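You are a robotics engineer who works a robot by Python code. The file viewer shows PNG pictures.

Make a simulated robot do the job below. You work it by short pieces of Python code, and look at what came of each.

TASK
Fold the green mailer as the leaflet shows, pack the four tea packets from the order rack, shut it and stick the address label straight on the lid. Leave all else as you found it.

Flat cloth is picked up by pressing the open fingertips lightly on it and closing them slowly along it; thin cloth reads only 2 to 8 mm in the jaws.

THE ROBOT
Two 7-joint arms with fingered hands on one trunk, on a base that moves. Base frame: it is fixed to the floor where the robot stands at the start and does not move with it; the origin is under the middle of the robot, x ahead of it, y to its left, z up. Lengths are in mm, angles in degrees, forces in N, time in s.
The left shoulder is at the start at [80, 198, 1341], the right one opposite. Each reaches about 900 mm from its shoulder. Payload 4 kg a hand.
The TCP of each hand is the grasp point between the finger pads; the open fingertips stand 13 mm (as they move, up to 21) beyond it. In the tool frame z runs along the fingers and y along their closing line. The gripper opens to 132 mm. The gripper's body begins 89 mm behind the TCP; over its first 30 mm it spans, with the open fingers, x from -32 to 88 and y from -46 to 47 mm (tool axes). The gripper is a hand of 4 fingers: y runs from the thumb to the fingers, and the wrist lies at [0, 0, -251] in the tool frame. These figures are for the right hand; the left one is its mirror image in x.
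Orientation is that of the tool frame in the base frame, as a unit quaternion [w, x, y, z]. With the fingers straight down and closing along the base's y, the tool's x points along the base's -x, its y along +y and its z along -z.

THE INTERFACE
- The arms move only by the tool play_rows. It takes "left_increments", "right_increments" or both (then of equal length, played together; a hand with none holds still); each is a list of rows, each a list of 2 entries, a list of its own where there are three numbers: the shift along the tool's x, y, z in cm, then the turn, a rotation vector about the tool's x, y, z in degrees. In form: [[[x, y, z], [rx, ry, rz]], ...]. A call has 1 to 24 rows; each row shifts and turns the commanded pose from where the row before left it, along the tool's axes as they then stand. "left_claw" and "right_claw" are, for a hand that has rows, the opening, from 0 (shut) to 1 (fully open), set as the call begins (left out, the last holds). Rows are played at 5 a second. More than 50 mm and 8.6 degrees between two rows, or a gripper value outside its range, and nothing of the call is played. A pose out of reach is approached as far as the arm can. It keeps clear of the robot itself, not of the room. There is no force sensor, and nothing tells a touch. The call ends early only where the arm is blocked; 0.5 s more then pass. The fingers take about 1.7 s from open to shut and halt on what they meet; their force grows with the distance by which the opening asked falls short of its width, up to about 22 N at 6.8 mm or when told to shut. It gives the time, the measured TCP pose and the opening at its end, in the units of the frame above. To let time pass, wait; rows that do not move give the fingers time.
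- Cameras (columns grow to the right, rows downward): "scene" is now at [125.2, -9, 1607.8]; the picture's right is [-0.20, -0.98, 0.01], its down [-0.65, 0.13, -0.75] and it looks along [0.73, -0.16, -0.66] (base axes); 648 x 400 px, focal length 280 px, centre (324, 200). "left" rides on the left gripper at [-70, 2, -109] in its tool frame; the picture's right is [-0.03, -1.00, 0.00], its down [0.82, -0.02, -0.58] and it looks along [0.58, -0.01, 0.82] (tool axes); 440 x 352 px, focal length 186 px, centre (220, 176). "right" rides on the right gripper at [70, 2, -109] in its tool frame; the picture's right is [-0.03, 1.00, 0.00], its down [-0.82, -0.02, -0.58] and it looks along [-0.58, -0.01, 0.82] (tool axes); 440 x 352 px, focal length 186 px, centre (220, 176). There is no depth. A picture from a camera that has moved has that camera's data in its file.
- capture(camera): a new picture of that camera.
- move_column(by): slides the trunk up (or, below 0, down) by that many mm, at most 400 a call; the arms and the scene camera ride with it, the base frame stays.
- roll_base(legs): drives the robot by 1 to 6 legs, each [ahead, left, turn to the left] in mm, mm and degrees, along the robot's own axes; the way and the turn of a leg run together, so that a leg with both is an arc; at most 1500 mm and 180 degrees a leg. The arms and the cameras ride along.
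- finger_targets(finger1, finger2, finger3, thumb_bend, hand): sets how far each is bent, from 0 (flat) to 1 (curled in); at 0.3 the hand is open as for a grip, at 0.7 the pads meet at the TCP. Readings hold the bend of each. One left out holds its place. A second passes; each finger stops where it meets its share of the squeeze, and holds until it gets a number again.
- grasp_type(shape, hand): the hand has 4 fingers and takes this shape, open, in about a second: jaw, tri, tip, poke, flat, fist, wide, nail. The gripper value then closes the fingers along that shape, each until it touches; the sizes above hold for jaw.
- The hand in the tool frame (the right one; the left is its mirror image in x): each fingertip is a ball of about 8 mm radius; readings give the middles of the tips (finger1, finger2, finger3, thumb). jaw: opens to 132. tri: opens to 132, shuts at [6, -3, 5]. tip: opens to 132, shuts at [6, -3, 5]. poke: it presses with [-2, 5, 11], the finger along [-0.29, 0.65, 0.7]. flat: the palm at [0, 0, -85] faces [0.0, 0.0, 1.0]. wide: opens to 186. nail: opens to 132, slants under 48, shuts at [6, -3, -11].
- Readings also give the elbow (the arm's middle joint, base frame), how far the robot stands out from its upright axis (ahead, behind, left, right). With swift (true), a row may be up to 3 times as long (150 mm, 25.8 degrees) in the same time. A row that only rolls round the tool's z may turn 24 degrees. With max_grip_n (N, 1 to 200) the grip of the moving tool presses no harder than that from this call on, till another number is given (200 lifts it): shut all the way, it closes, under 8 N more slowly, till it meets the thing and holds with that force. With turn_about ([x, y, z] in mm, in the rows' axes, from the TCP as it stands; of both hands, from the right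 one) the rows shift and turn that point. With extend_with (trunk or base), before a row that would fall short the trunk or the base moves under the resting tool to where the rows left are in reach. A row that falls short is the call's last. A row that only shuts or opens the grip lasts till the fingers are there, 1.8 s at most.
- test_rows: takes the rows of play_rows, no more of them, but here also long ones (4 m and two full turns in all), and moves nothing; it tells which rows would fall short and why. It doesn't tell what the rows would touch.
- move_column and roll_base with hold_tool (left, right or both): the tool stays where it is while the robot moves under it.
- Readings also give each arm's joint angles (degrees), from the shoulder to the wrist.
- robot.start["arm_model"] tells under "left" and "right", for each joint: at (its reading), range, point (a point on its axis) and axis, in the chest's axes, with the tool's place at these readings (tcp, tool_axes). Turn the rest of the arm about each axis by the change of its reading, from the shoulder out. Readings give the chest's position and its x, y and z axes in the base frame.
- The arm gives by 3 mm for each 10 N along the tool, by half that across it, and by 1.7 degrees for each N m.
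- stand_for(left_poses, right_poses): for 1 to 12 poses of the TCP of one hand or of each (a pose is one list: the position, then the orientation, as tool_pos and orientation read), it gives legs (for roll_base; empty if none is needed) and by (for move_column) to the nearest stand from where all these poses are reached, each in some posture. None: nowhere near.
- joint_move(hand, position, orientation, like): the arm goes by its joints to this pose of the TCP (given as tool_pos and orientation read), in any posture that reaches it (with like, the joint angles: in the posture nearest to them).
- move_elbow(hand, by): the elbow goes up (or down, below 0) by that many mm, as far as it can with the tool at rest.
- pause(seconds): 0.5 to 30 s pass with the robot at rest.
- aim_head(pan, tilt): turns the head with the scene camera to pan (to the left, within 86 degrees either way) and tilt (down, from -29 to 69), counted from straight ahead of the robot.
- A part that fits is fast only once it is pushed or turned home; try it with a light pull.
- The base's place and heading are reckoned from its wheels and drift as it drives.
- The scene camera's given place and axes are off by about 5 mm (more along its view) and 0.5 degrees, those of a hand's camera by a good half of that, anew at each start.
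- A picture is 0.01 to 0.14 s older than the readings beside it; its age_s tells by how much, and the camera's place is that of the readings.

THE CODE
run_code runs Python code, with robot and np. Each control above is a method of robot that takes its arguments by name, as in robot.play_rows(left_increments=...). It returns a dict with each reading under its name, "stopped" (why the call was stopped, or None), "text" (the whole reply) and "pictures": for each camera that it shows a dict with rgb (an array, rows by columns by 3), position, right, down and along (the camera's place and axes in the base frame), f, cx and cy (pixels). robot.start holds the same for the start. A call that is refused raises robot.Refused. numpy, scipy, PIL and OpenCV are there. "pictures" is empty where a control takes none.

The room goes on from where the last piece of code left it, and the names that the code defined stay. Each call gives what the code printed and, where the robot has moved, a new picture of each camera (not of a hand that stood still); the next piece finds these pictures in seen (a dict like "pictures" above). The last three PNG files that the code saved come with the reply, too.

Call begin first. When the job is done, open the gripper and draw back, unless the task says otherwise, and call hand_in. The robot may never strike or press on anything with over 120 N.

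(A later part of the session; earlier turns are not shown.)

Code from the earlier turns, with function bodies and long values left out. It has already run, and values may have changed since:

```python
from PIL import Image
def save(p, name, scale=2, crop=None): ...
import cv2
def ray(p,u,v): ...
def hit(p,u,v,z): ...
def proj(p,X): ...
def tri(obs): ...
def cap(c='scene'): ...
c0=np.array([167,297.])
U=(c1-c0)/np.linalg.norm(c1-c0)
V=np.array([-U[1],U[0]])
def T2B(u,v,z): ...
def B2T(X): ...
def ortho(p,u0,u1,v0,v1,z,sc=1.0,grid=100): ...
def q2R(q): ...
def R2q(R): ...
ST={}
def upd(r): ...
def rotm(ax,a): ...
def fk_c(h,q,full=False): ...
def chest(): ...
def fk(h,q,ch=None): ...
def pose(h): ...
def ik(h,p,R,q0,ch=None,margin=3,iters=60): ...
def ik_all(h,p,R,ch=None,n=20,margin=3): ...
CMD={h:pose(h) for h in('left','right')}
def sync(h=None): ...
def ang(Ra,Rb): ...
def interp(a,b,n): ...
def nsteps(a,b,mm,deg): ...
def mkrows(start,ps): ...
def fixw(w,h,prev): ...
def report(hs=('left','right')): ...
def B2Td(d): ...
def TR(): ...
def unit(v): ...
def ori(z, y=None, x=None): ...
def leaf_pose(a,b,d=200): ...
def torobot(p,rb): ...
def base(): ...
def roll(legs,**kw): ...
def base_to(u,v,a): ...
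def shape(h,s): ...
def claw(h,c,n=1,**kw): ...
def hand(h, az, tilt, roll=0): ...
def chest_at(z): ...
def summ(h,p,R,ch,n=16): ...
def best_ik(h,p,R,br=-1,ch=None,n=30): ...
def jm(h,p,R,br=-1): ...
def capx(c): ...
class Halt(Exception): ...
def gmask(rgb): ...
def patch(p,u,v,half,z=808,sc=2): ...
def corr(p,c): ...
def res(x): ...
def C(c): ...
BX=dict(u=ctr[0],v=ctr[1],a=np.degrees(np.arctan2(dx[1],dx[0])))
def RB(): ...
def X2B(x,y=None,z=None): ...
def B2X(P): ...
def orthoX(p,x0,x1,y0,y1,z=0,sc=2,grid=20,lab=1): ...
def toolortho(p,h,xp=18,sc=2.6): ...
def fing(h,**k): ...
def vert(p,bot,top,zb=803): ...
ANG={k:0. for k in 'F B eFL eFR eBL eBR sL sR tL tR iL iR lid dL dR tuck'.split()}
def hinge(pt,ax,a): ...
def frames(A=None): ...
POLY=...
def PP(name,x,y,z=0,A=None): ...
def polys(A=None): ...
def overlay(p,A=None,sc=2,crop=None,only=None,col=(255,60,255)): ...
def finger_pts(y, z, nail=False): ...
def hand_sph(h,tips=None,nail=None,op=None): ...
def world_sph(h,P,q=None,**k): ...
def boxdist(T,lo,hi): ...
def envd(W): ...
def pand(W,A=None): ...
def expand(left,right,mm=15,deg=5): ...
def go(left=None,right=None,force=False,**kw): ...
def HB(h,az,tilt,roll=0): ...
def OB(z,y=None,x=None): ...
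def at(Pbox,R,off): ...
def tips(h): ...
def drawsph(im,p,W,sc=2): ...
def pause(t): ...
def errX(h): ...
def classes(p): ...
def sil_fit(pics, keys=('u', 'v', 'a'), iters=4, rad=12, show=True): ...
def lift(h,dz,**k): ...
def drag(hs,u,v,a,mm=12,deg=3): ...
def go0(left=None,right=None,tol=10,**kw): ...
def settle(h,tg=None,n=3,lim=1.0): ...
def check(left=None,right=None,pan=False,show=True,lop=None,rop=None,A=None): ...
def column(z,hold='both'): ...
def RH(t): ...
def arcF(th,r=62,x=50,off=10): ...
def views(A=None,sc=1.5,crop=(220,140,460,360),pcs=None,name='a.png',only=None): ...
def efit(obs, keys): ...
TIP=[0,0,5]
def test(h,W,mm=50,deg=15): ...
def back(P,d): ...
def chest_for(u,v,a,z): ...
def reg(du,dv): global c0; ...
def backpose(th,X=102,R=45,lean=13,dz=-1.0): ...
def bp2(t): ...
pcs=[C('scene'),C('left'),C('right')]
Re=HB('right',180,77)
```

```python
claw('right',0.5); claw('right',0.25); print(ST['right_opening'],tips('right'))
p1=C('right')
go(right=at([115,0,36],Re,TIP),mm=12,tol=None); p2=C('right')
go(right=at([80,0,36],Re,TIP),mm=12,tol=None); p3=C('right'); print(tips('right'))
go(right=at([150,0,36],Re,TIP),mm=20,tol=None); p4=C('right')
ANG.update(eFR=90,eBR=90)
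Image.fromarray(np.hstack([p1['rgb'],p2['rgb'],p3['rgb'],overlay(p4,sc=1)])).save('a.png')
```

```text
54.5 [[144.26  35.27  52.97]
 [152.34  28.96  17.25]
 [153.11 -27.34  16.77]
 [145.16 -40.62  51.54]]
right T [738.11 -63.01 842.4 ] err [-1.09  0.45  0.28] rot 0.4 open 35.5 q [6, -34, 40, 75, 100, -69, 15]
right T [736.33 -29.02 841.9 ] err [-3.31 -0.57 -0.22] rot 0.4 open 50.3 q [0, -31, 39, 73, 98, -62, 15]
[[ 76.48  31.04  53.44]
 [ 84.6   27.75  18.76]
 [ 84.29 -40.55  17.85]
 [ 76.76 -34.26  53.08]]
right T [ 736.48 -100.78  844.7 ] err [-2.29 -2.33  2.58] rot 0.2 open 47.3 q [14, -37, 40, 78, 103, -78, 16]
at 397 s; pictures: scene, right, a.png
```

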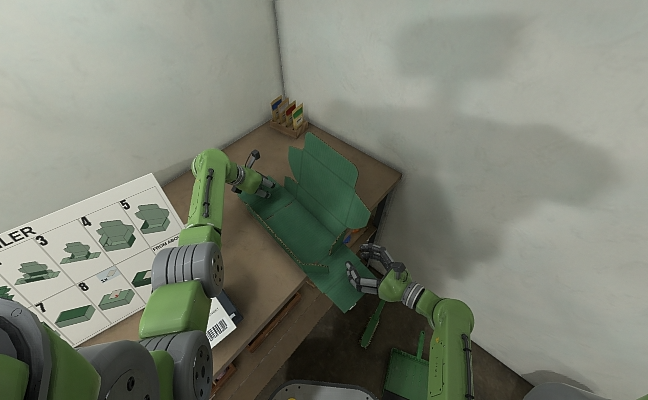

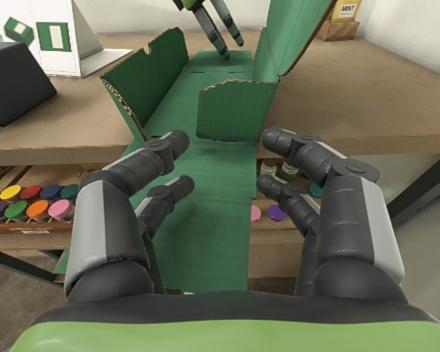

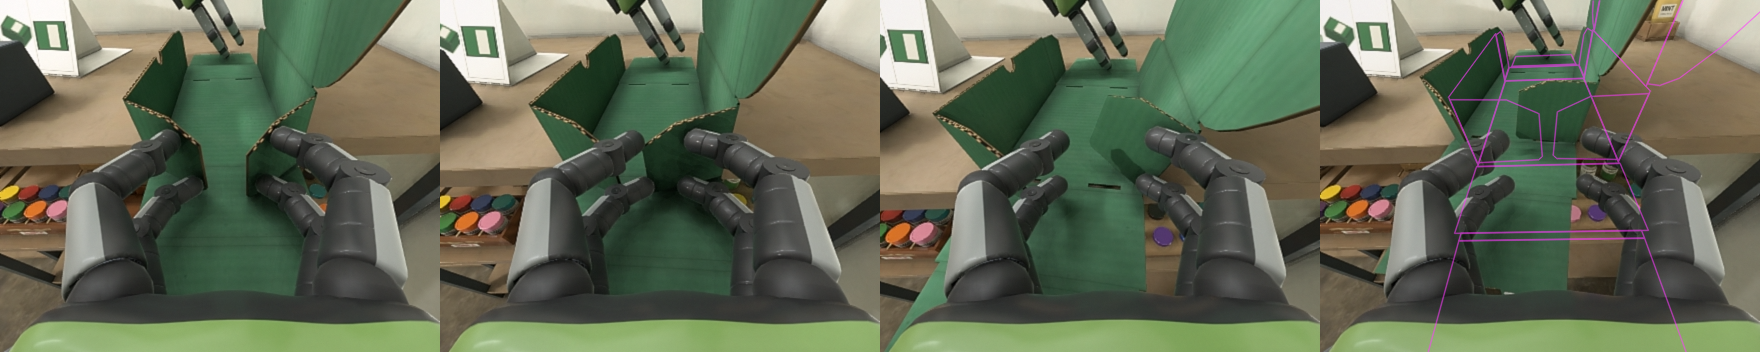

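```python
go(right=back(CMD['right'],50)[0]+[0,0,50],mm=20,tol=None)
BX.update(u=722,v=62,a=-97); ANG.update(eFR=20,eBR=85)
pcs=[C('scene'),C('left'),C('right')]
sil_fit(pcs[:2],rad=25,iters=5); 
views(pcs=pcs,crop=(220,100,440,330),sc=1.7)
```

```text
STOPPED stopped in row 4 (right hand): the arm was blocked (arm near the robot's body); the commanded pose is now the measured one
right T [ 736.28 -127.26  876.3 ] err [ -1.88  19.9  -27.07] rot 0.2 open 47.3 q [21, -43, 44, 83, 104, -87, 24]
Traceback (most recent call last):
  File "code66", line 2, in <module>
    go(right=back(CMD['right'],50)[0]+[0,0,50],mm=20,tol=None)
    ~~^^^^^^^^^^^^^^^^^^^^^^^^^^^^^^^^^^^^^^^^^^^^^^^^^^^^^^^^
  File "code25", line 109, in go
    go0(left,right,**kw)
    ~~~^^^^^^^^^^^^^^^^^
  File "code39", line 4, in go0
    if not ok: raise Halt('stopped')
               ^^^^^^^^^^^^^^^^^^^^^
Halt: stopped
at 398 s; pictures: scene, right
```

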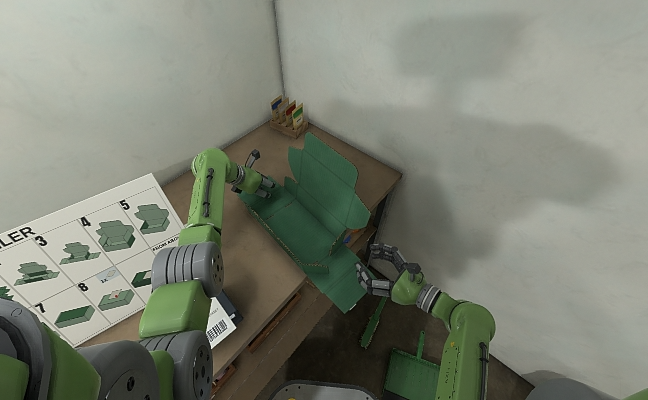

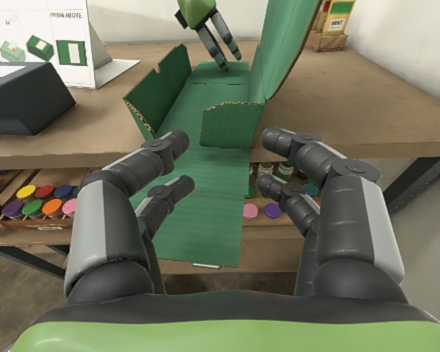

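```python
BX.update(u=715,v=70,a=-99); ANG.update(eFR=20,eBR=85)
pcs=[C('scene'),C('left'),C('right')]
sil_fit(pcs[:2],rad=25,iters=5); 
views(pcs=pcs,crop=(220,100,440,330),sc=1.7)
```

```text
fit {'u': 714.5, 'v': 97.4, 'a': -97.8} n 135 med 0.72
at 398 s; pictures: none, as the robot has not moved
```

View /workdir/runs/start0/a.png

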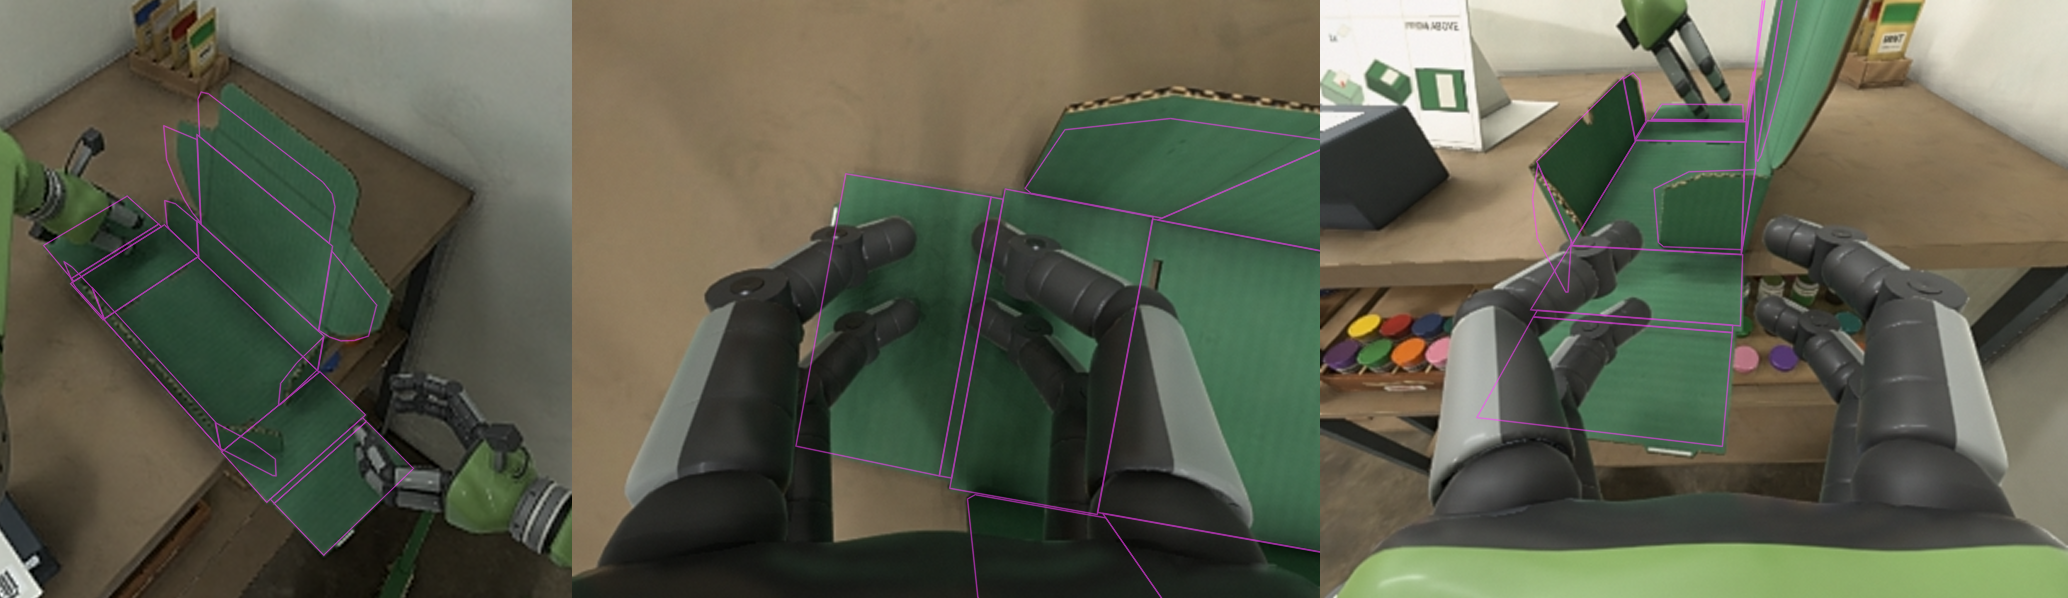

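```python
ANG.update(B=80,eFR=45)
sil_fit(pcs[:1],keys=('B',),rad=20)
pr=pcs[2]
im=overlay(pr,sc=4,crop=(100,60,320,220)); im2=overlay(pcs[0],sc=8,crop=(285,215,385,295))
Image.fromarray(np.hstack([im,im2])).save('b.png')
```

```text
fit {'B': 80.6} n 160 med 0.50
at 398 s; pictures: b.png
```

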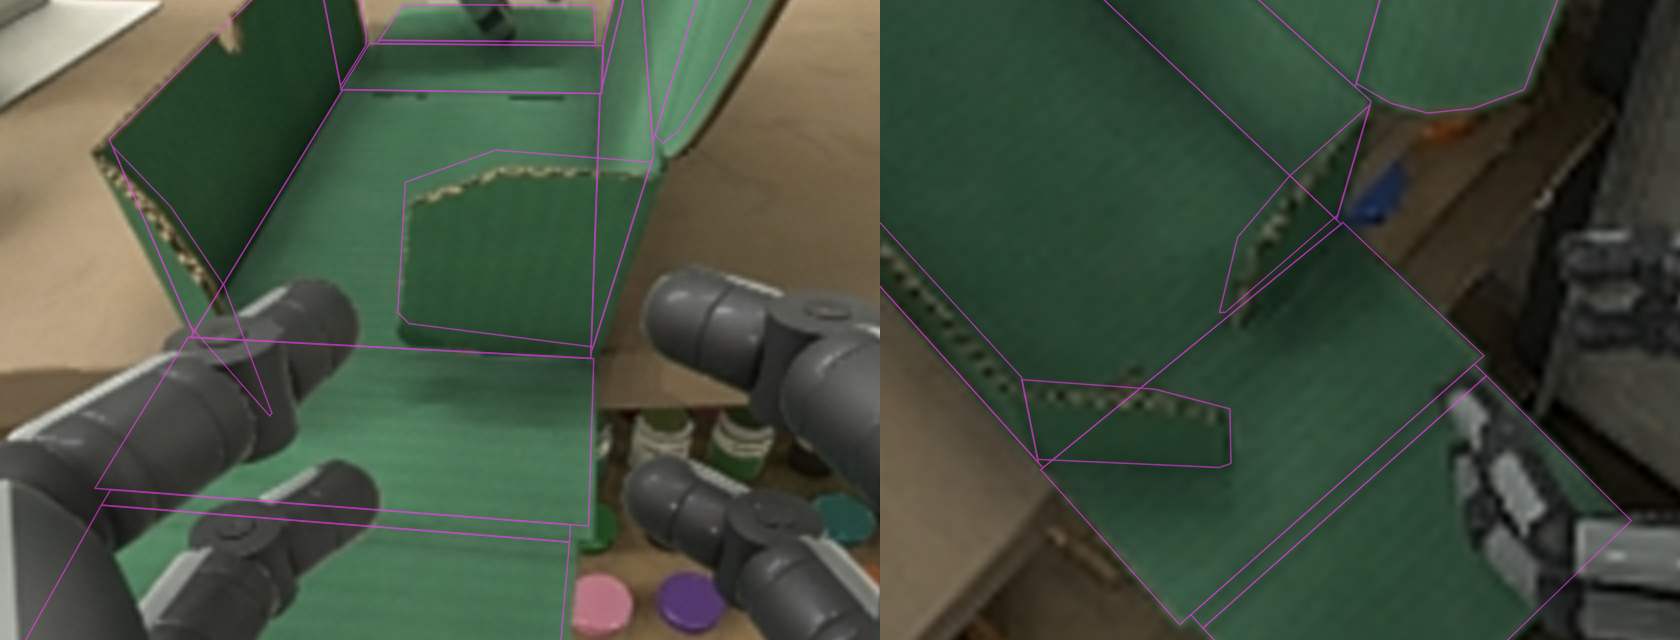

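```python
ANG.update(B=80.5,eFR=43,eBR=80)
go(left=CMD['left'][0]+TR()@[-25,0,40],tol=None,force=True)
Rp=HB('left',0,0)
W=[(T2B(650,250,960),hand('left',-40,15)),at([-40,-74.5,120],Rp,TIP),at([-40,-74.5,88],Rp,TIP)]
check(left=W,pan=True,lop=40)
go(left=W,lc=0.3); settle('left')
pcs=[C('scene'),C('left'),C('right')]; sil_fit(pcs,rad=8); views(pcs=pcs,crop=(220,100,440,330)); print(tips('left'))
```

```text
left T [735.28 297.88 865.  ] err [1.69 2.33 1.58] rot 0.4 open 21.4 q [17, 11, 53, 30, 53, -86, 61]
check {} ik {'left': 0.3} {'left': [0, -5, 68, 46, 55, -141, 11]}
STOPPED stopped in row 18 (right hand): the arm was blocked (arm near the robot's body); the commanded pose is now the measured one
left T [647.42 151.44 933.4 ] err [ 1.28  4.37 35.4 ] rot 1.6 open 40.7 q [0, -6, 79, 40, 59, -146, 16]
Traceback (most recent call last):
  File "code69", line 7, in <module>
    go(left=W,lc=0.3); settle('left')
    ~~^^^^^^^^^^^^^^^
  File "code25", line 109, in go
    go0(left,right,**kw)
    ~~~^^^^^^^^^^^^^^^^^
  File "code39", line 4, in go0
    if not ok: raise Halt('stopped')
               ^^^^^^^^^^^^^^^^^^^^^
Halt: stopped
at 403 s; pictures: scene, left
```

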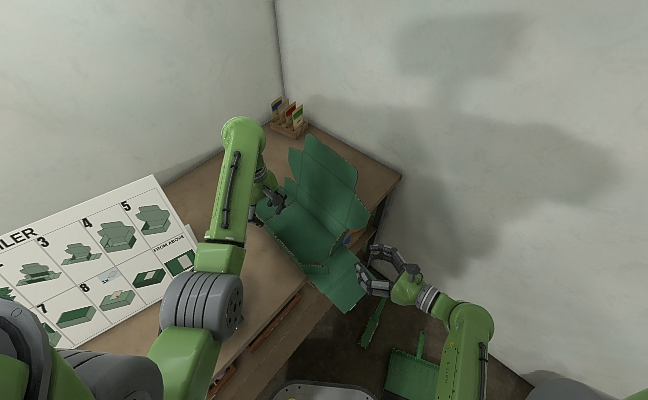

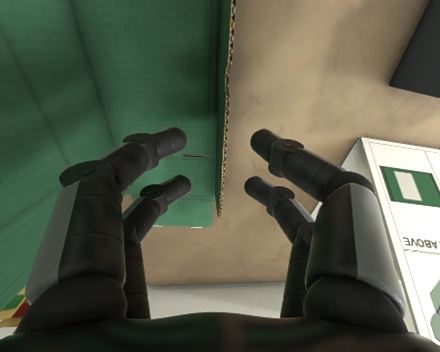

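```python
sync()
go(right=(T2B(790,-110,900),hand('right',95,55))); shape('right','jaw'); claw('right',0)
go(left=at([-40,-74.5,88],Rp,TIP)); settle('left')
pcs=[C('scene'),C('left'),C('right')]; sil_fit(pcs,rad=8); views(pcs=pcs,crop=(220,100,440,330)); print(tips('left'),ST['chest position'])
```

```text
right T [ 791.38 -111.97  901.7 ] err [ 1.38 -1.97  1.7 ] rot 0.2 open 47.3 q [15, -34, 59, 77, 84, -101, 51]
left T [645.81 146.24 897.9 ] err [-0.33 -0.83 -0.1 ] rot 0.4 open 40.7 q [-1, -8, 73, 45, 54, -140, 11]
fit {'u': 712.6, 'v': 93.9, 'a': -96.9} n 294 med 0.66
[[ -25.75  -45.03   88.5 ]
 [ -61.34  -43.94   88.73]
 [ -62.    -99.54   87.4 ]
 [ -26.01 -100.63   87.97]] [245.8, -150.5, 1290.6]
at 411 s; pictures: scene, right, left, a.png
```

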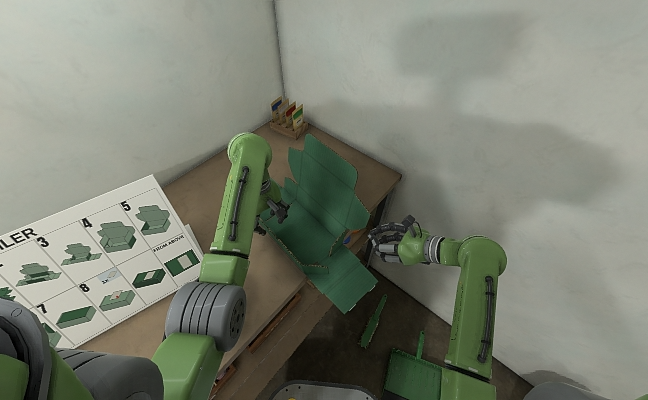

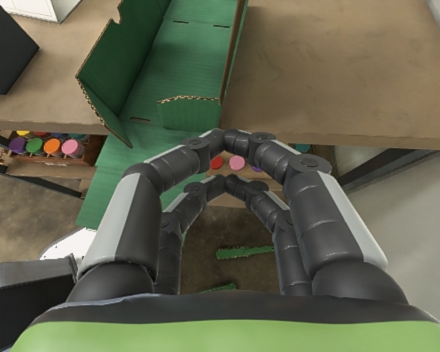

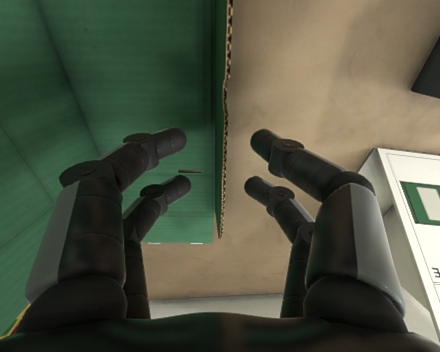

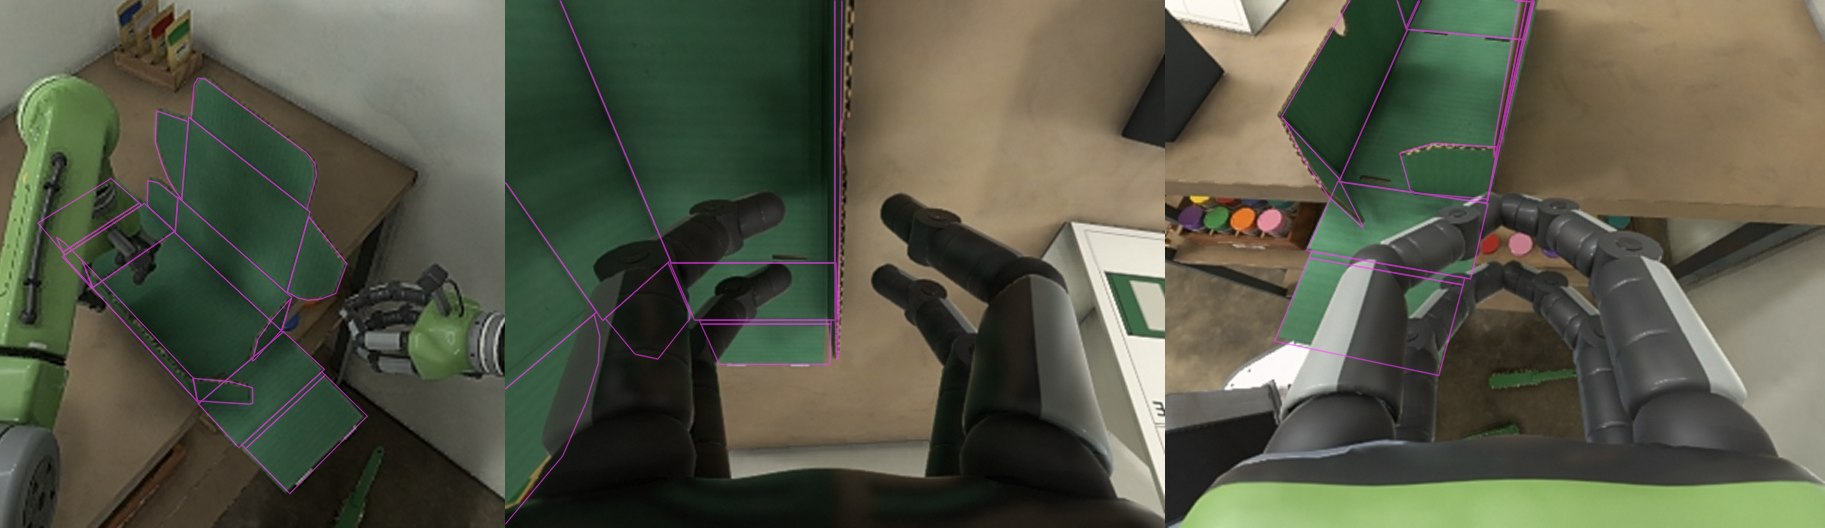

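```python
go(left=at([-40,-74.5,34],Rp,TIP),mm=15); settle('left'); claw('left',0,max_grip_n=200); print(tips('left'))
go(right=(T2B(880,-120,930),hand('right',105,45)))
drag(['left'],765,95,-70,mm=12,deg=3)
pcs=[C('scene'),C('left'),C('right')]; sil_fit(pcs,rad=12); print(tips('left'))
def touch(h,P,panel,A,side=-1,th=2.5,**k):
    # shift pose P along the panel's normal until the hand just touches it; side -1: outer face
    T=frames(A)[panel]; n=T[:3,2]*side; ct=np.array(POLY[panel],np.float32); P=(P[0].copy(),P[1])
    for it in range(6):
        W=world_sph(h,P,**k); Lc=(B2X(W[:,:3])-T[:3,3])@T[:3,:3]
        d2=np.array([max(0,-cv2.pointPolygonTest(ct,(float(a),float(b)),True)) for a,b,_ in Lc]); ok=(d2<W[:,3])&(np.abs(Lc[:,2])<60)
        gap=side*Lc[ok,2]-(th if side<0 else 0)-np.sqrt(W[ok,3]**2-d2[ok]**2)
        i=np.argmin(gap); P=(P[0]-RB()@n*gap[i],P[1])
        if abs(gap[i])<0.2: break
    return P,int(np.where(ok)[0][i]),Lc[ok][i][:2]
Re=HB('right',180,35); UP=[18,0,5]
EP={}
for ph in (35,50,65,80,95,110,125,137):
    A={'eFR':ph}; P=at(PP('eFR',110+46,-72-42,-11,A),Re,UP); P,i,loc=touch('right',P,'eFR',A,op=-3); EP[ph]=P
    print(ph,i,loc,{k:v for k,v in pand(world_sph('right',P,op=-3),A).items() if v[0]<8})
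check(right=list(EP.values()))
views(pcs=pcs,crop=(220,100,440,330))
```

```text
left T [643.58 143.71 843.8 ] err [ 0.15  1.1  -0.2 ] rot 0.3 open 40.7 q [-1, -8, 64, 49, 47, -130, 4]
[[-20.86 -68.59  32.67]
 [-56.95 -67.23  33.18]
 [-56.05 -79.94  32.93]
 [-20.55 -81.4   34.22]]
right T [ 880.44 -119.12  933.8 ] err [0.44 0.88 3.8 ] rot 0.1 open 0.0 q [17, -8, 62, 54, 89, -124, 58]
left T [683.75 103.94 845.3 ] err [ 2.44 -3.17  1.3 ] rot 0.2 open 0.1 q [-8, -6, 67, 41, 44, -126, 36]
fit {'u': 763.5, 'v': 93.3, 'a': -70.6} n 313 med 0.62
[[-18.56 -66.2   36.75]
 [-54.76 -65.27  36.75]
 [-53.47 -77.07  35.25]
 [-17.97 -78.3   36.75]]
35 2 [ 174.99 -128.49] {'eFR': (2.4, 2)}
50 2 [ 176.59 -128.49] {'eFR': (2.4, 2)}
65 0 [ 160.98 -113.81] {'eFR': (2.5, 0)}
80 0 [ 161.41 -113.81] {'eFR': (2.5, 0)}
95 27 [ 150.52 -114.19] {'eFR': (2.5, 27)}
110 27 [ 150.83 -114.19] {'eFR': (2.5, 27), 'eBR': (6.6, 4)}
125 27 [ 151.5  -114.19] {'F': (6.6, 32), 'eFR': (2.5, 27)}
137 30 [ 128.49 -137.44] {'F': (3.1, 32), 'eFR': (2.4, 31)}
check {'r.table': 21} ik {'right': 0.3} {'right': [-7, -9, 53, 57, 64, -104, 58]}
at 421 s; pictures: scene, right, left, a.png
```

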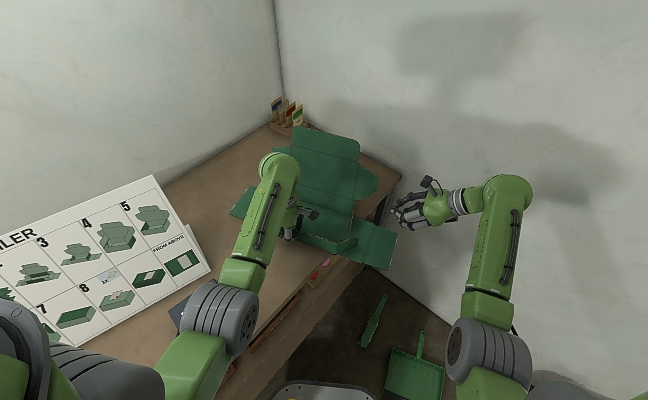

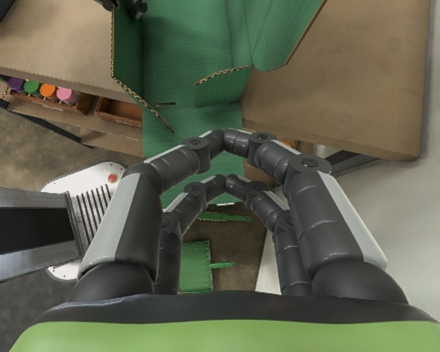

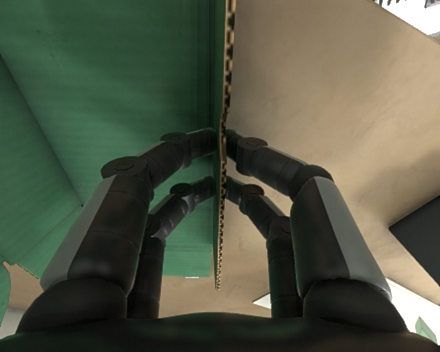

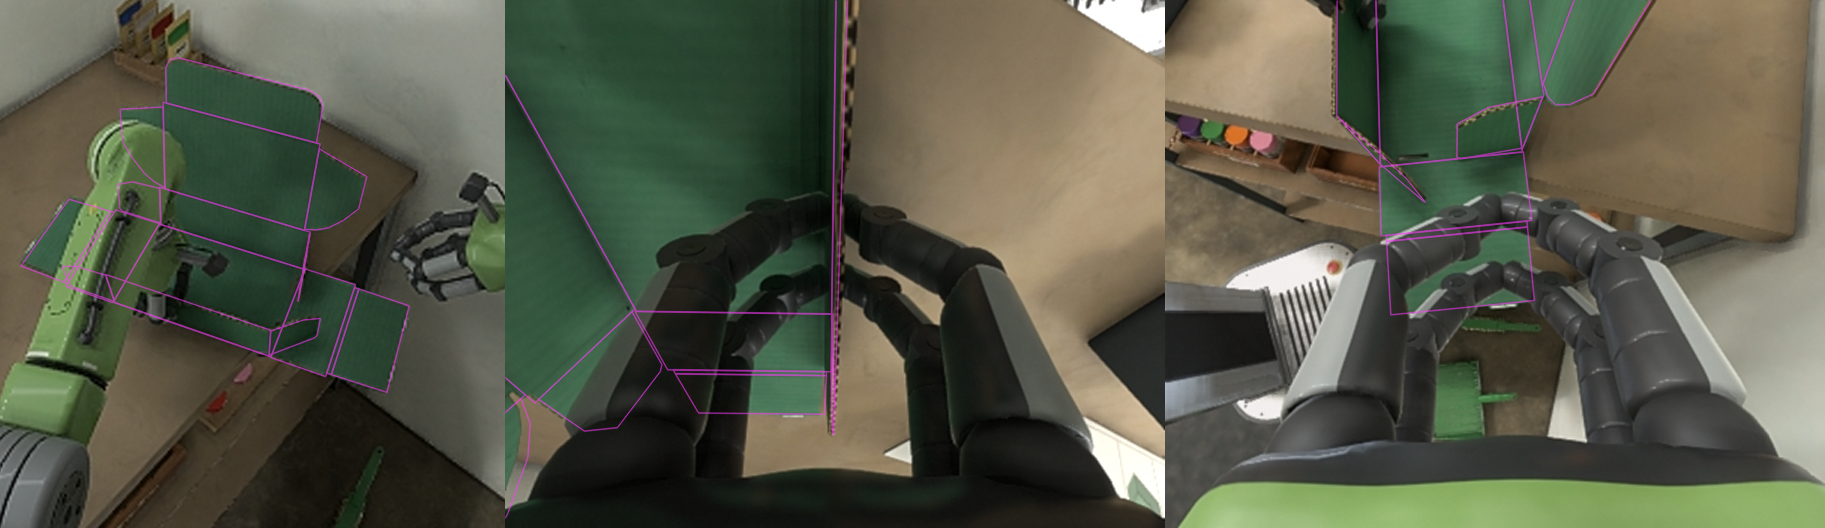

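```python
EP={}
for ph in (30,45,60,75,90,105,120,137):
    A={'eFR':ph}; Re=HB('right',np.interp(ph,[30,90,137],[130,178,197]),25)
    P=at(PP('eFR',110+44,-72-44,-11,A),Re,UP); P,i,loc=touch('right',P,'eFR',A,op=-3); EP[ph]=P
    print(ph,i,loc,{k:v for k,v in pand(world_sph('right',P,op=-3),A).items() if v[0]<8})
W=[(EP[30][0]+[0,0,70],EP[30][1]),EP[30]]
check(right=W,pan=True); mn=check(right=W+list(EP.values()))
go(right=W); settle('right')
go(right=list(EP.values())[1:],mm=10,deg=5,tol=None); pm=C('right'); ps=C('scene'); print(tips('right'),errX('right'),errX('left'))
go(right=[EP[k] for k in (120,105,90,75,60)],mm=15,tol=None)
ANG['eFR']=90
pcs=[C('scene'),C('left'),C('right')]; sil_fit(pcs,rad=8); views(pcs=[pcs[0],pm,pcs[2]],crop=(220,100,440,330))
```

```text
30 0 [ 159.42 -115.88] {'eFR': (2.5, 0)}
45 0 [ 159.46 -115.85] {'eFR': (2.5, 0)}
60 0 [ 159.48 -115.83] {'eFR': (2.5, 0)}
75 0 [ 159.5  -115.81] {'eFR': (2.5, 0)}
90 27 [ 148.51 -116.19] {'eFR': (2.5, 27)}
105 27 [ 148.6  -116.19] {'eFR': (2.5, 27)}
120 27 [ 148.83 -116.19] {'eFR': (2.5, 27)}
137 27 [ 149.24 -116.18] {'eFR': (2.5, 27), 'eBR': (-3.2, 13)}
check {} ik {'right': 0.2} {'right': [-20, -36, 66, 76, 31, -97, 115]}
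check {'r.table': 26, 'hands': 28} ik {'right': 0.3} {'right': [-11, 1, 53, 46, 64, -117, 53]}
right T [748.33 -88.57 846.6 ] err [ 1.17 -0.52  0.28] rot 0.2 open 0.0 q [-19, -39, 68, 78, 32, -97, 115]
right T [772.5  -15.13 846.8 ] err [ 1.22 -0.44 -0.48] rot 0.4 open 0.0 q [-10, -2, 57, 46, 64, -118, 53]
[[ 86.97 -29.42  45.06]
 [116.64 -18.73  30.28]
 [120.72 -27.94  30.01]
 [ 89.09 -38.39  45.18]] [ 0.81  1.   -0.48] [3.26 1.29 1.3 ]
right T [771.79 -71.19 848.1 ] err [2.08 0.78 1.06] rot 0.4 open 0.0 q [-10, -30, 68, 66, 46, -101, 85]
fit {'u': 763.1, 'v': 94.0, 'a': -70.6} n 258 med 0.67
at 431 s; pictures: scene, right, a.png
```

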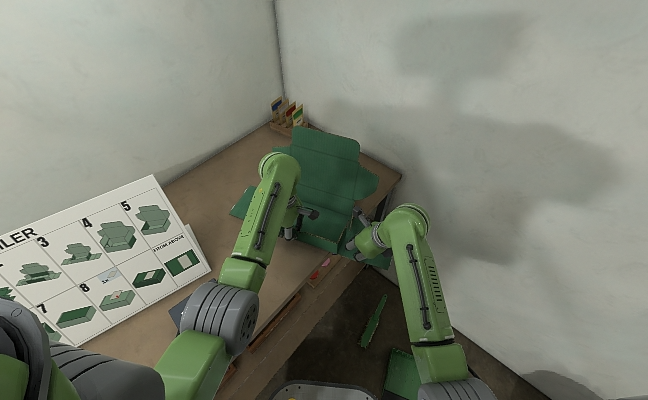

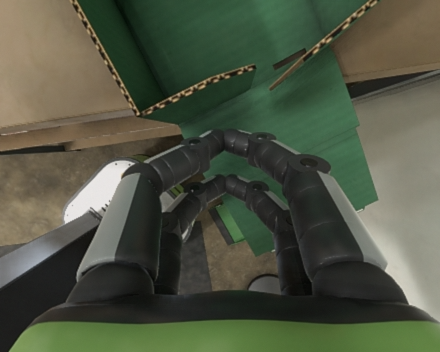

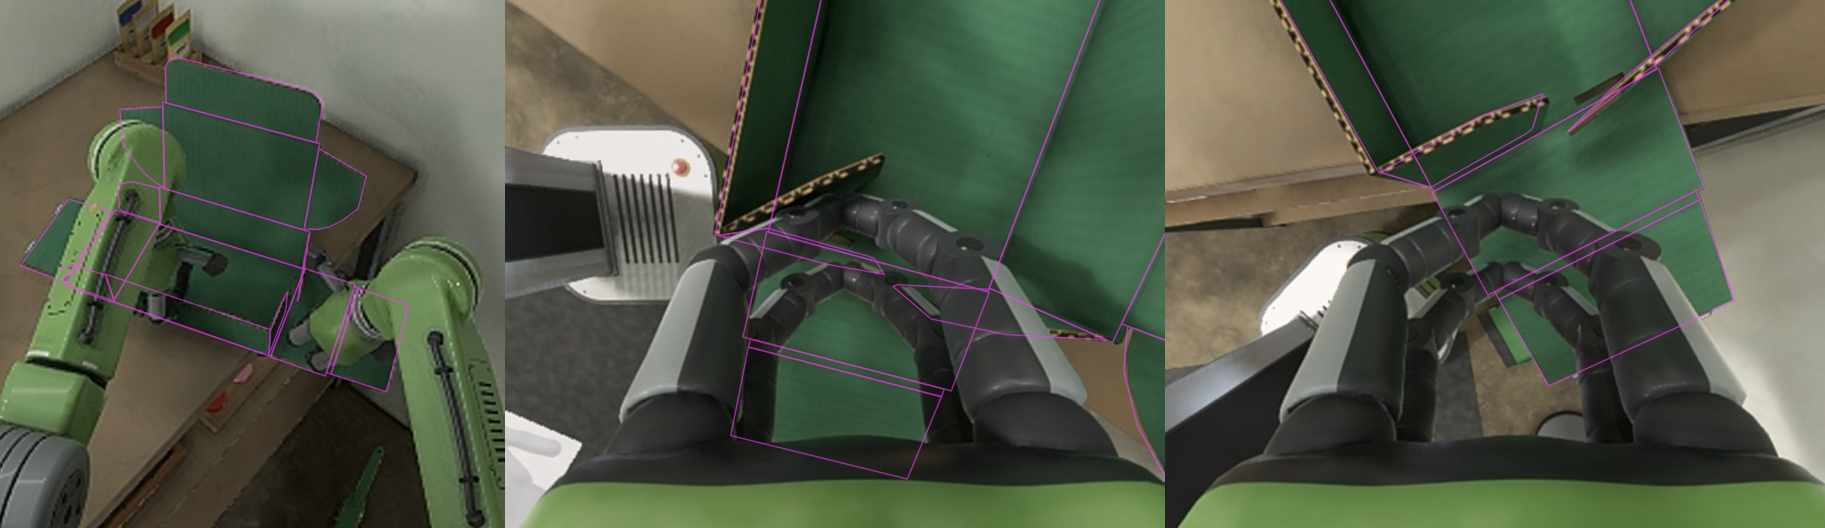

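```python
ANG['eFR']=89
go(right=[CMD['right'][0]+[0,0,70],(T2B(880,-230,1010),hand('right',60,35))],tol=None)
drag(['left'],800,90,-25,mm=12,deg=3)
drag(['left'],832,72,25,mm=12,deg=3)
pcs=[C('scene'),C('left'),C('right')]; sil_fit(pcs,rad=14); print(tips('left'))
claw('left',0.35); lift('left',90)
views(pcs=pcs,crop=(220,100,440,330))
```

```text
STOPPED stopped in row 9 (right hand): the arm was blocked (arm near the robot's body); the commanded pose is now the measured one
right T [ 822.09 -148.44  963.5 ] err [-57.91  81.56 -46.5 ] rot 13.6 open 0.0 q [4, -39, 82, 79, 60, -120, 96]
Traceback (most recent call last):
  File "code73", line 3, in <module>
    go(right=[CMD['right'][0]+[0,0,70],(T2B(880,-230,1010),hand('right',60,35))],tol=None)
    ~~^^^^^^^^^^^^^^^^^^^^^^^^^^^^^^^^^^^^^^^^^^^^^^^^^^^^^^^^^^^^^^^^^^^^^^^^^^^^^^^^^^^^
  File "code25", line 109, in go
    go0(left,right,**kw)
    ~~~^^^^^^^^^^^^^^^^^
  File "code39", line 4, in go0
    if not ok: raise Halt('stopped')
               ^^^^^^^^^^^^^^^^^^^^^
Halt: stopped
at 433 s; pictures: scene, right
```

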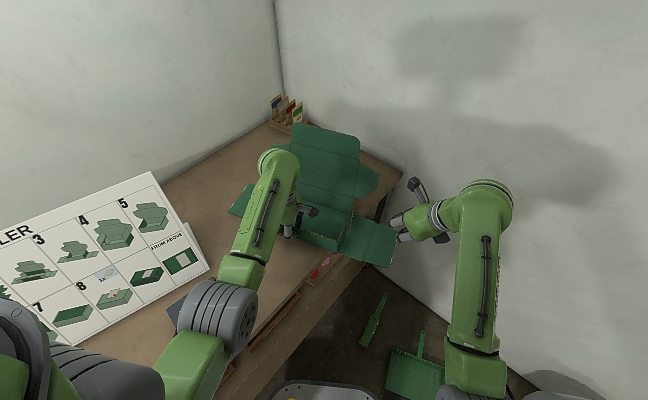

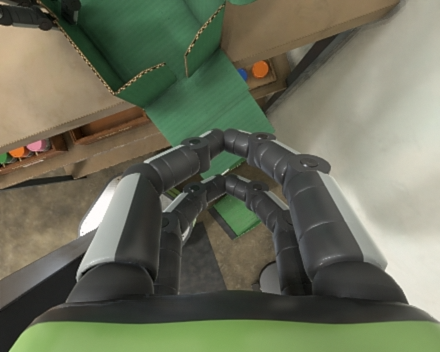

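```python
def check(left=None,right=None,pan=False,show=True,lop=None,rop=None,A=None):
    path=expand(left,right); q={h:ST[h+'_joint angles'] for h in path}; mn={}; worst={h:0 for h in path}
    mov=[h for h,w in(('left',left),('right',right)) if w is not None]
    bodyc=lambda h,q: q[1]-(np.interp(q[0],[-25,-5,5],[-60,-42,-38]) if h=='right' else np.interp(q[0],[-25,-5,5,30],[-75,-68,-60,-45]))
    b0={h:bodyc(h,q[h]) for h in path}
    for i in range(len(path['left'])):
        W={}
        for h in path:
            q[h],e=ik(h,*path[h][i],q[h],margin=0); worst[h]=max(worst[h],e); W[h]=world_sph(h,path[h][i],q[h],op=lop if h=='left' else rop)
            if h in mov:
                for k,v in envd(W[h]).items(): mn[h[0]+'.'+k]=min(mn.get(h[0]+'.'+k,1e9),v)
                if pan:
                    for k,v in pand(W[h],A).items(): mn[h[0]+'.'+k]=min(mn.get(h[0]+'.'+k,1e9),v[0])
                bc=bodyc(h,q[h])
                if bc<min(0,b0[h]-1): mn[h[0]+'.body']=min(mn.get(h[0]+'.body',0),bc)
        d=(np.linalg.norm(W['left'][:,None,:3]-W['right'][None,:,:3],axis=2)-W['left'][:,None,3]-W['right'][None,:,3]).min(); mn['hands']=min(mn.get('hands',1e9),d)
    if show: print('check',{k:round(float(v)) for k,v in mn.items() if v<(12 if k[2:] in POLY else 35)},'ik',{h:round(float(worst[h]),1) for h in mov},{h:np.round(q[h]).astype(int).tolist() for h in mov})
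    for h in mov:
        if worst[h]>4: mn[h[0]+'.reach']=-worst[h]
    return mn
go(right=(T2B(985,-170,960),hand('right',75,25)))
drag(['left'],800,90,-25,mm=12,deg=3)
drag(['left'],832,72,25,mm=12,deg=3)
pcs=[C('scene'),C('left'),C('right')]; sil_fit(pcs,rad=14); print(tips('left'))
claw('left',0.35); lift('left',90)
views(pcs=pcs,crop=(220,100,440,330))
```

```text
right T [ 982.84 -172.21  959.9 ] err [-2.16 -2.21 -0.1 ] rot 0.2 open 0.0 q [16, 1, 70, 43, 63, -122, 82]
left T [735.38  38.28 844.2 ] err [ 2.01 -2.47  0.2 ] rot 0.2 open 0.1 q [-18, -1, 73, 25, 40, -118, 87]
left T [827.7  -14.35 843.7 ] err [ 0.8  -3.65 -0.3 ] rot 0.4 open 0.1 q [-26, 26, 54, 10, 35, -110, 140]
fit {'u': 830.3, 'v': 66.1, 'a': 24.0} n 282 med 0.95
[[-17.31 -66.59  35.1 ]
 [-53.54 -65.53  34.1 ]
 [-51.98 -78.2   33.7 ]
 [-16.47 -78.68  35.1 ]]
left T [825.76 -14.93 935.6 ] err [-1.14 -4.22  1.6 ] rot 0.4 open 46.4 q [-26, 26, 62, 14, 45, -127, 150]
at 447 s; pictures: scene, right, left, a.png
```

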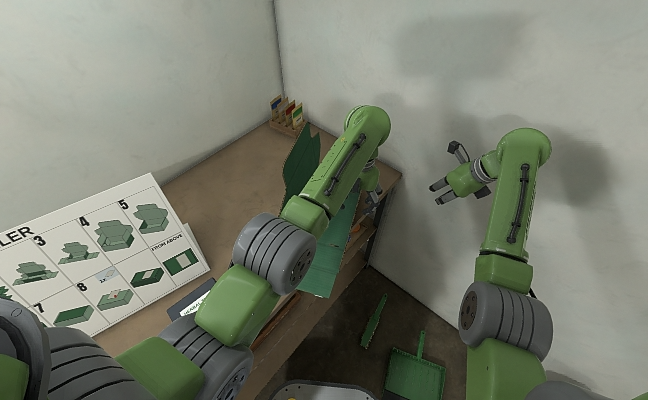

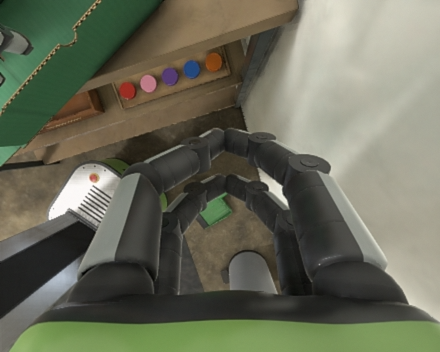

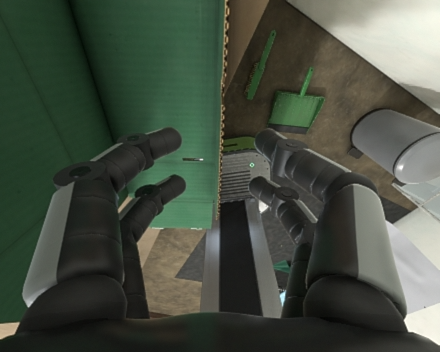

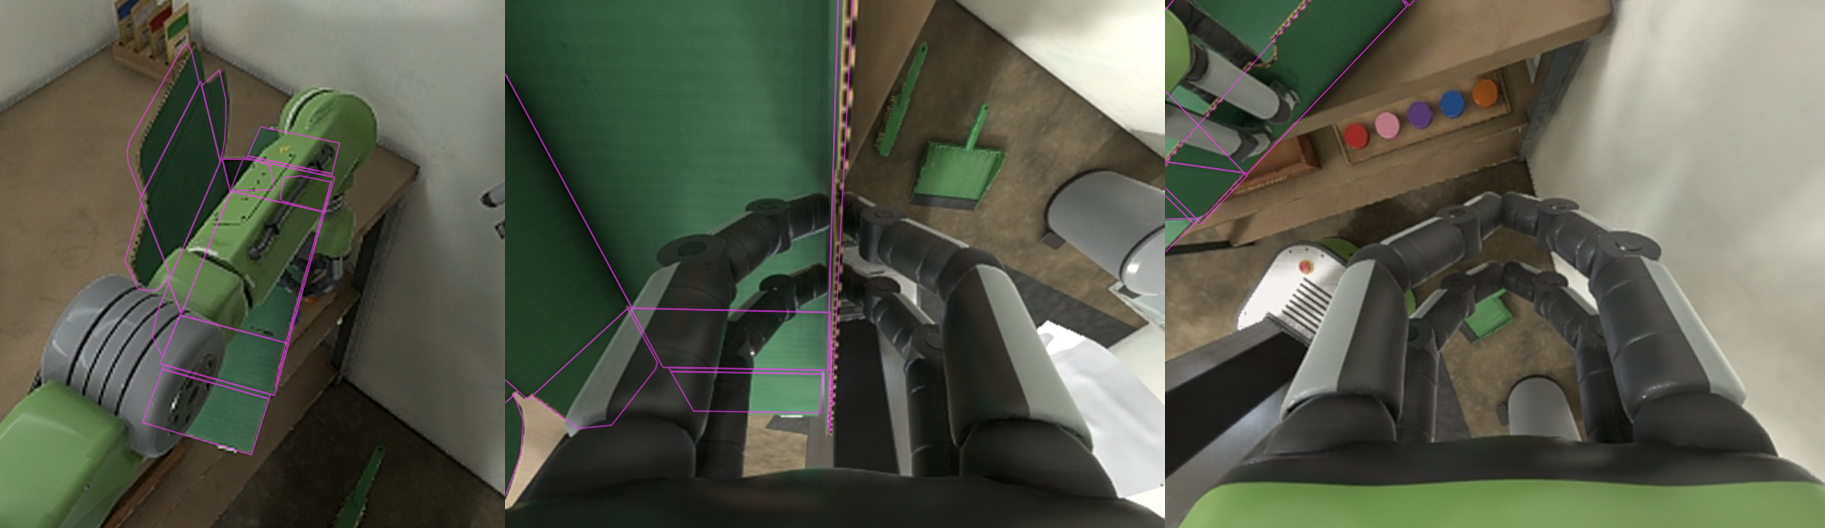

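```python
go(left=[T2B(760,-45,960),(T2B(640,-10,970),hand('left',25,35))],right=(T2B(940,-50,970),hand('right',110,25)))
S0=C('scene'); sil_fit([S0,C('left'),C('right')],rad=8); b0=dict(BX)
roll([[0,0,84-base()[2]]],hold_tool='both'); report()
b=base(); t=np.radians(b[2]); d=np.array([378,-297])-b[:2]
roll([[float(d@[np.cos(t),np.sin(t)]),float(d@[-np.sin(t),np.cos(t)]),0]],hold_tool='both'); report()
upd(robot.aim_head(pan=-35,tilt=52))
pcs=[C('scene'),C('left'),C('right')]; sil_fit(pcs,rad=25,iters=5); print(b0)
views(pcs=pcs,crop=(200,70,460,330))
```

```text
left T [638.51 -10.32 969.4 ] err [-1.49 -0.32 -0.6 ] rot 0.4 open 46.4 q [-26, -60, 83, 100, 25, -107, 137]
right T [935.6  -50.74 966.3 ] err [-4.4  -0.74 -3.7 ] rot 0.1 open 0.0 q [4, 23, 63, 22, 70, -126, 62]
fit {'u': 829.0, 'v': 66.2, 'a': 24.0} n 373 med 0.62
stopped None base [ 329.08 -326.51   82.74]
left T [647.23 -20.16 969.7 ] err [0. 0. 0.] rot 0.0 open 46.4 q [-63, -20, 81, 59, 29, -101, 125]
right T [943.02 -65.54 966.4 ] err [0. 0. 0.] rot 0.0 open 0.0 q [71, -8, 96, 21, 82, -141, 57]
stopped None base [ 381.82 -299.87   82.94]
left T [643.97 -19.47 971.7 ] err [0. 0. 0.] rot 0.0 open 46.4 q [-64, -35, 85, 70, 29, -103, 127]
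right T [940.36 -65.15 967.7 ] err [0. 0. 0.] rot 0.0 open 0.0 q [73, -23, 96, 41, 94, -155, 70]
fit {'u': 837.1, 'v': 57.1, 'a': 23.0} n 373 med 0.45
{'u': 828.977989344086, 'v': 66.15252667789233, 'a': 24.003074379432768}
at 461 s; pictures: scene, right, left, a.png
```

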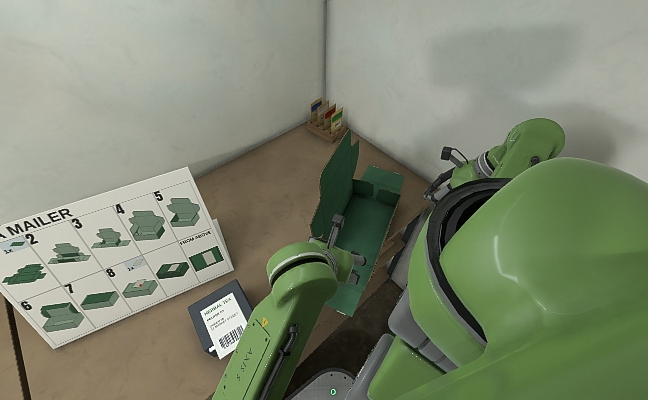

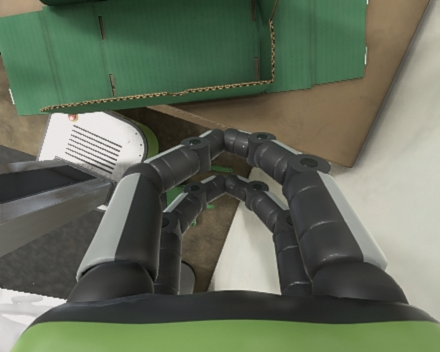

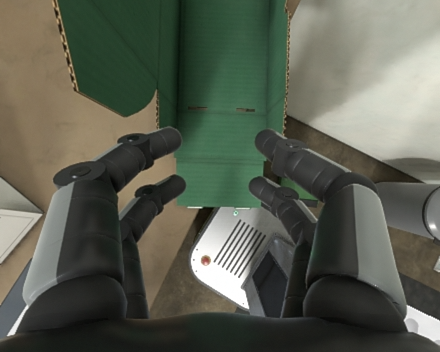

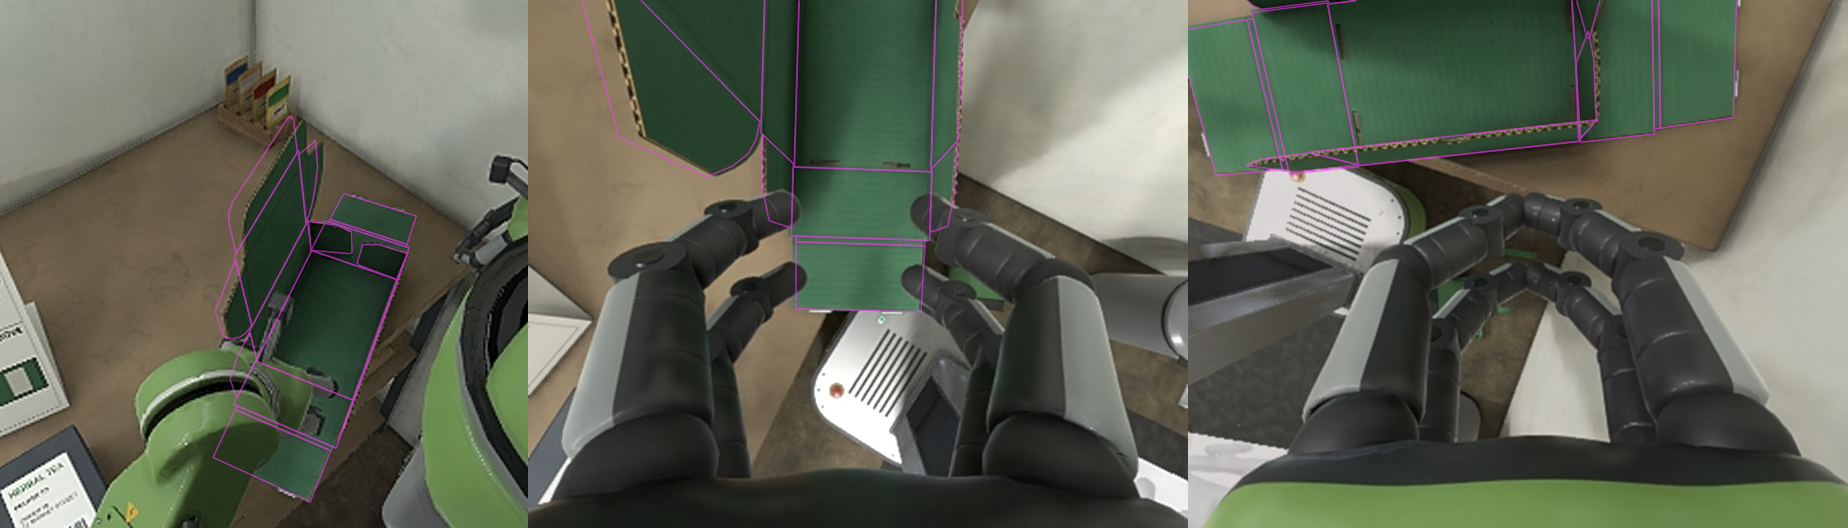

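```python
def reg2(b0):
    # re-register the bench frame so that the box keeps its earlier bench pose b0
    global c0,U,V
    P=T2B(BX['u'],BX['v'],0)[:2]; a=np.radians(BX['a']-b0['a']); Rz=rotm([0,0,1],a)[:2,:2]
    U=Rz@U; V=Rz@V; c0=P-b0['u']*U-b0['v']*V; BX.update(b0)
reg2(b0)
sil_fit(pcs,keys=('u','v','a','B','lid'),rad=14)
print(base(),ST['chest position'])
Rq=HB('right',180,0)
W=[at([45,-74.5,130],HB('right',150,10),TIP),at([45,-74.5,88],Rq,TIP)]
check(right=W,pan=True,rop=40)
def earpath(h,panel,phs,azf,tilt,roll,off,r=44,hz=44,op=-3):
    sx=1 if panel[-1]=='R' else -1; sy=-1 if panel[1]=='F' else 1; out={}
    for ph in phs:
        A={panel:ph}; R_=HB(h,azf(ph),tilt(ph) if callable(tilt) else tilt,roll)
        P=at(PP(panel,sx*(110+r),sy*(72+hz),-11,A),R_,off); P,i,loc=touch(h,P,panel,A,op=op); out[ph]=P
        print(ph,i,loc,{k:v for k,v in pand(world_sph(h,P,op=op),A).items() if v[0]<8})
    return out
print(HB('left',0,55,90)[:,0]@RB())
EP=earpath('left','eBL',(-8,10,25,40,55,70,85,100,118,135),lambda p:np.interp(p,[0,60,135],[-12,-12,5]),58,90,[18,0,5],r=46,hz=38)
check(left=[back(EP[-8],70)]+list(EP.values()),lop=-3)
```

```text
fit {'u': 829.2, 'v': 66.4, 'a': 23.9, 'B': 83.5, 'lid': 1.8} n 439 med 0.47
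[ 379.95 -299.15   83.94] [296.4, -153.1, 1270.6]
check {'hands': 35} ik {'right': 0.3} {'right': [45, -14, 68, 63, 74, -163, -1]}
[-0.  1. -0.]
-8 2 [-164.52  130.64] {'eBL': (2.5, 2)}
10 0 [-166.84  110.61] {'eBL': (2.5, 0)}
25 0 [-175.46  110.61] {'eBL': (2.5, 0)}
40 0 [-182.77  110.61] {'eBL': (1.9, 0)}
55 9 [-155.29  114.57] {'eBL': (2.5, 9)}
70 9 [-155.97  114.58] {'eBL': (2.5, 9)}
85 9 [-156.59  114.6 ] {'eBL': (2.5, 9)}
100 9 [-157.17  114.62] {'eBL': (2.5, 9)}
118 9 [-157.78  114.64] {'eBL': (2.5, 9)}
135 9 [-158.25  114.66] {'eBL': (2.5, 9)}
check {'l.table': 15, 'l.disp': 18} ik {'left': 0.3} {'left': [-63, -13, 44, 66, 1, -46, 25]}
at 461 s; pictures: none, as the robot has not moved
```

```python
UPL=[-18,0,5]
EP=earpath('left','eBL',(-8,10,25,40,55,70,85,100,118,135),lambda p:np.interp(p,[0,40,90,135],[-48,-32,-5,18]),lambda p:np.interp(p,[0,40,90,135],[60,60,45,38]),0,UPL,r=45,hz=48)
check(left=[back(EP[-8],50)]+list(EP.values()),lop=-3)
go(right=W,rc=0.3); settle('right')
pcs=[C('scene'),C('left'),C('right')]; sil_fit(pcs,rad=8)
go(right=at([45,-74.5,34],Rq,TIP),mm=15); settle('right'); claw('right',0,max_grip_n=200); print(tips('right'),ST['chest position'])
```

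```text
-8 27 [-158.54  119.59] {'eBL': (2.4, 29)}
10 27 [-159.45  119.56] {'eBL': (2.5, 27)}
25 27 [-159.89  119.51] {'eBL': (2.5, 27)}
40 27 [-160.21  119.48] {'eBL': (2.5, 27)}
55 27 [-160.37  119.44] {'eBL': (2.5, 27)}
70 27 [-160.45  119.41] {'eBL': (2.5, 27)}
85 0 [-149.54  120.61] {'eBL': (2.5, 0), 'dL': (7.3, 5)}
100 0 [-149.62  120.62] {'eBL': (2.5, 0), 'dL': (5.3, 5)}
118 0 [-149.82  120.61] {'eBL': (2.5, 0), 'dL': (6.1, 5)}
135 0 [-150.12  120.59] {'eBL': (2.5, 0), 'dL': (6.8, 5)}
check {'l.table': 8, 'l.disp': 23} ik {'left': 0.2} {'left': [-64, -10, 65, 43, 6, -75, 136]}
right T [901.19  17.15 898.7 ] err [0.64 0.59 0.7 ] rot 0.2 open 39.0 q [46, -19, 81, 50, 60, -147, -16]
fit {'u': 828.5, 'v': 67.3, 'a': 24.4} n 359 med 0.62
right T [898.7   17.75 843.6 ] err [-1.52 -0.19 -0.4 ] rot 0.2 open 39.0 q [46, -18, 70, 55, 52, -137, -24]
[[ 27.11 -66.9   32.37]
 [ 62.5  -67.48  32.13]
 [ 62.17 -79.78  31.83]
 [ 25.47 -79.38  32.68]] [296.4, -153.2, 1275.3]
at 471 s; pictures: scene, right
```

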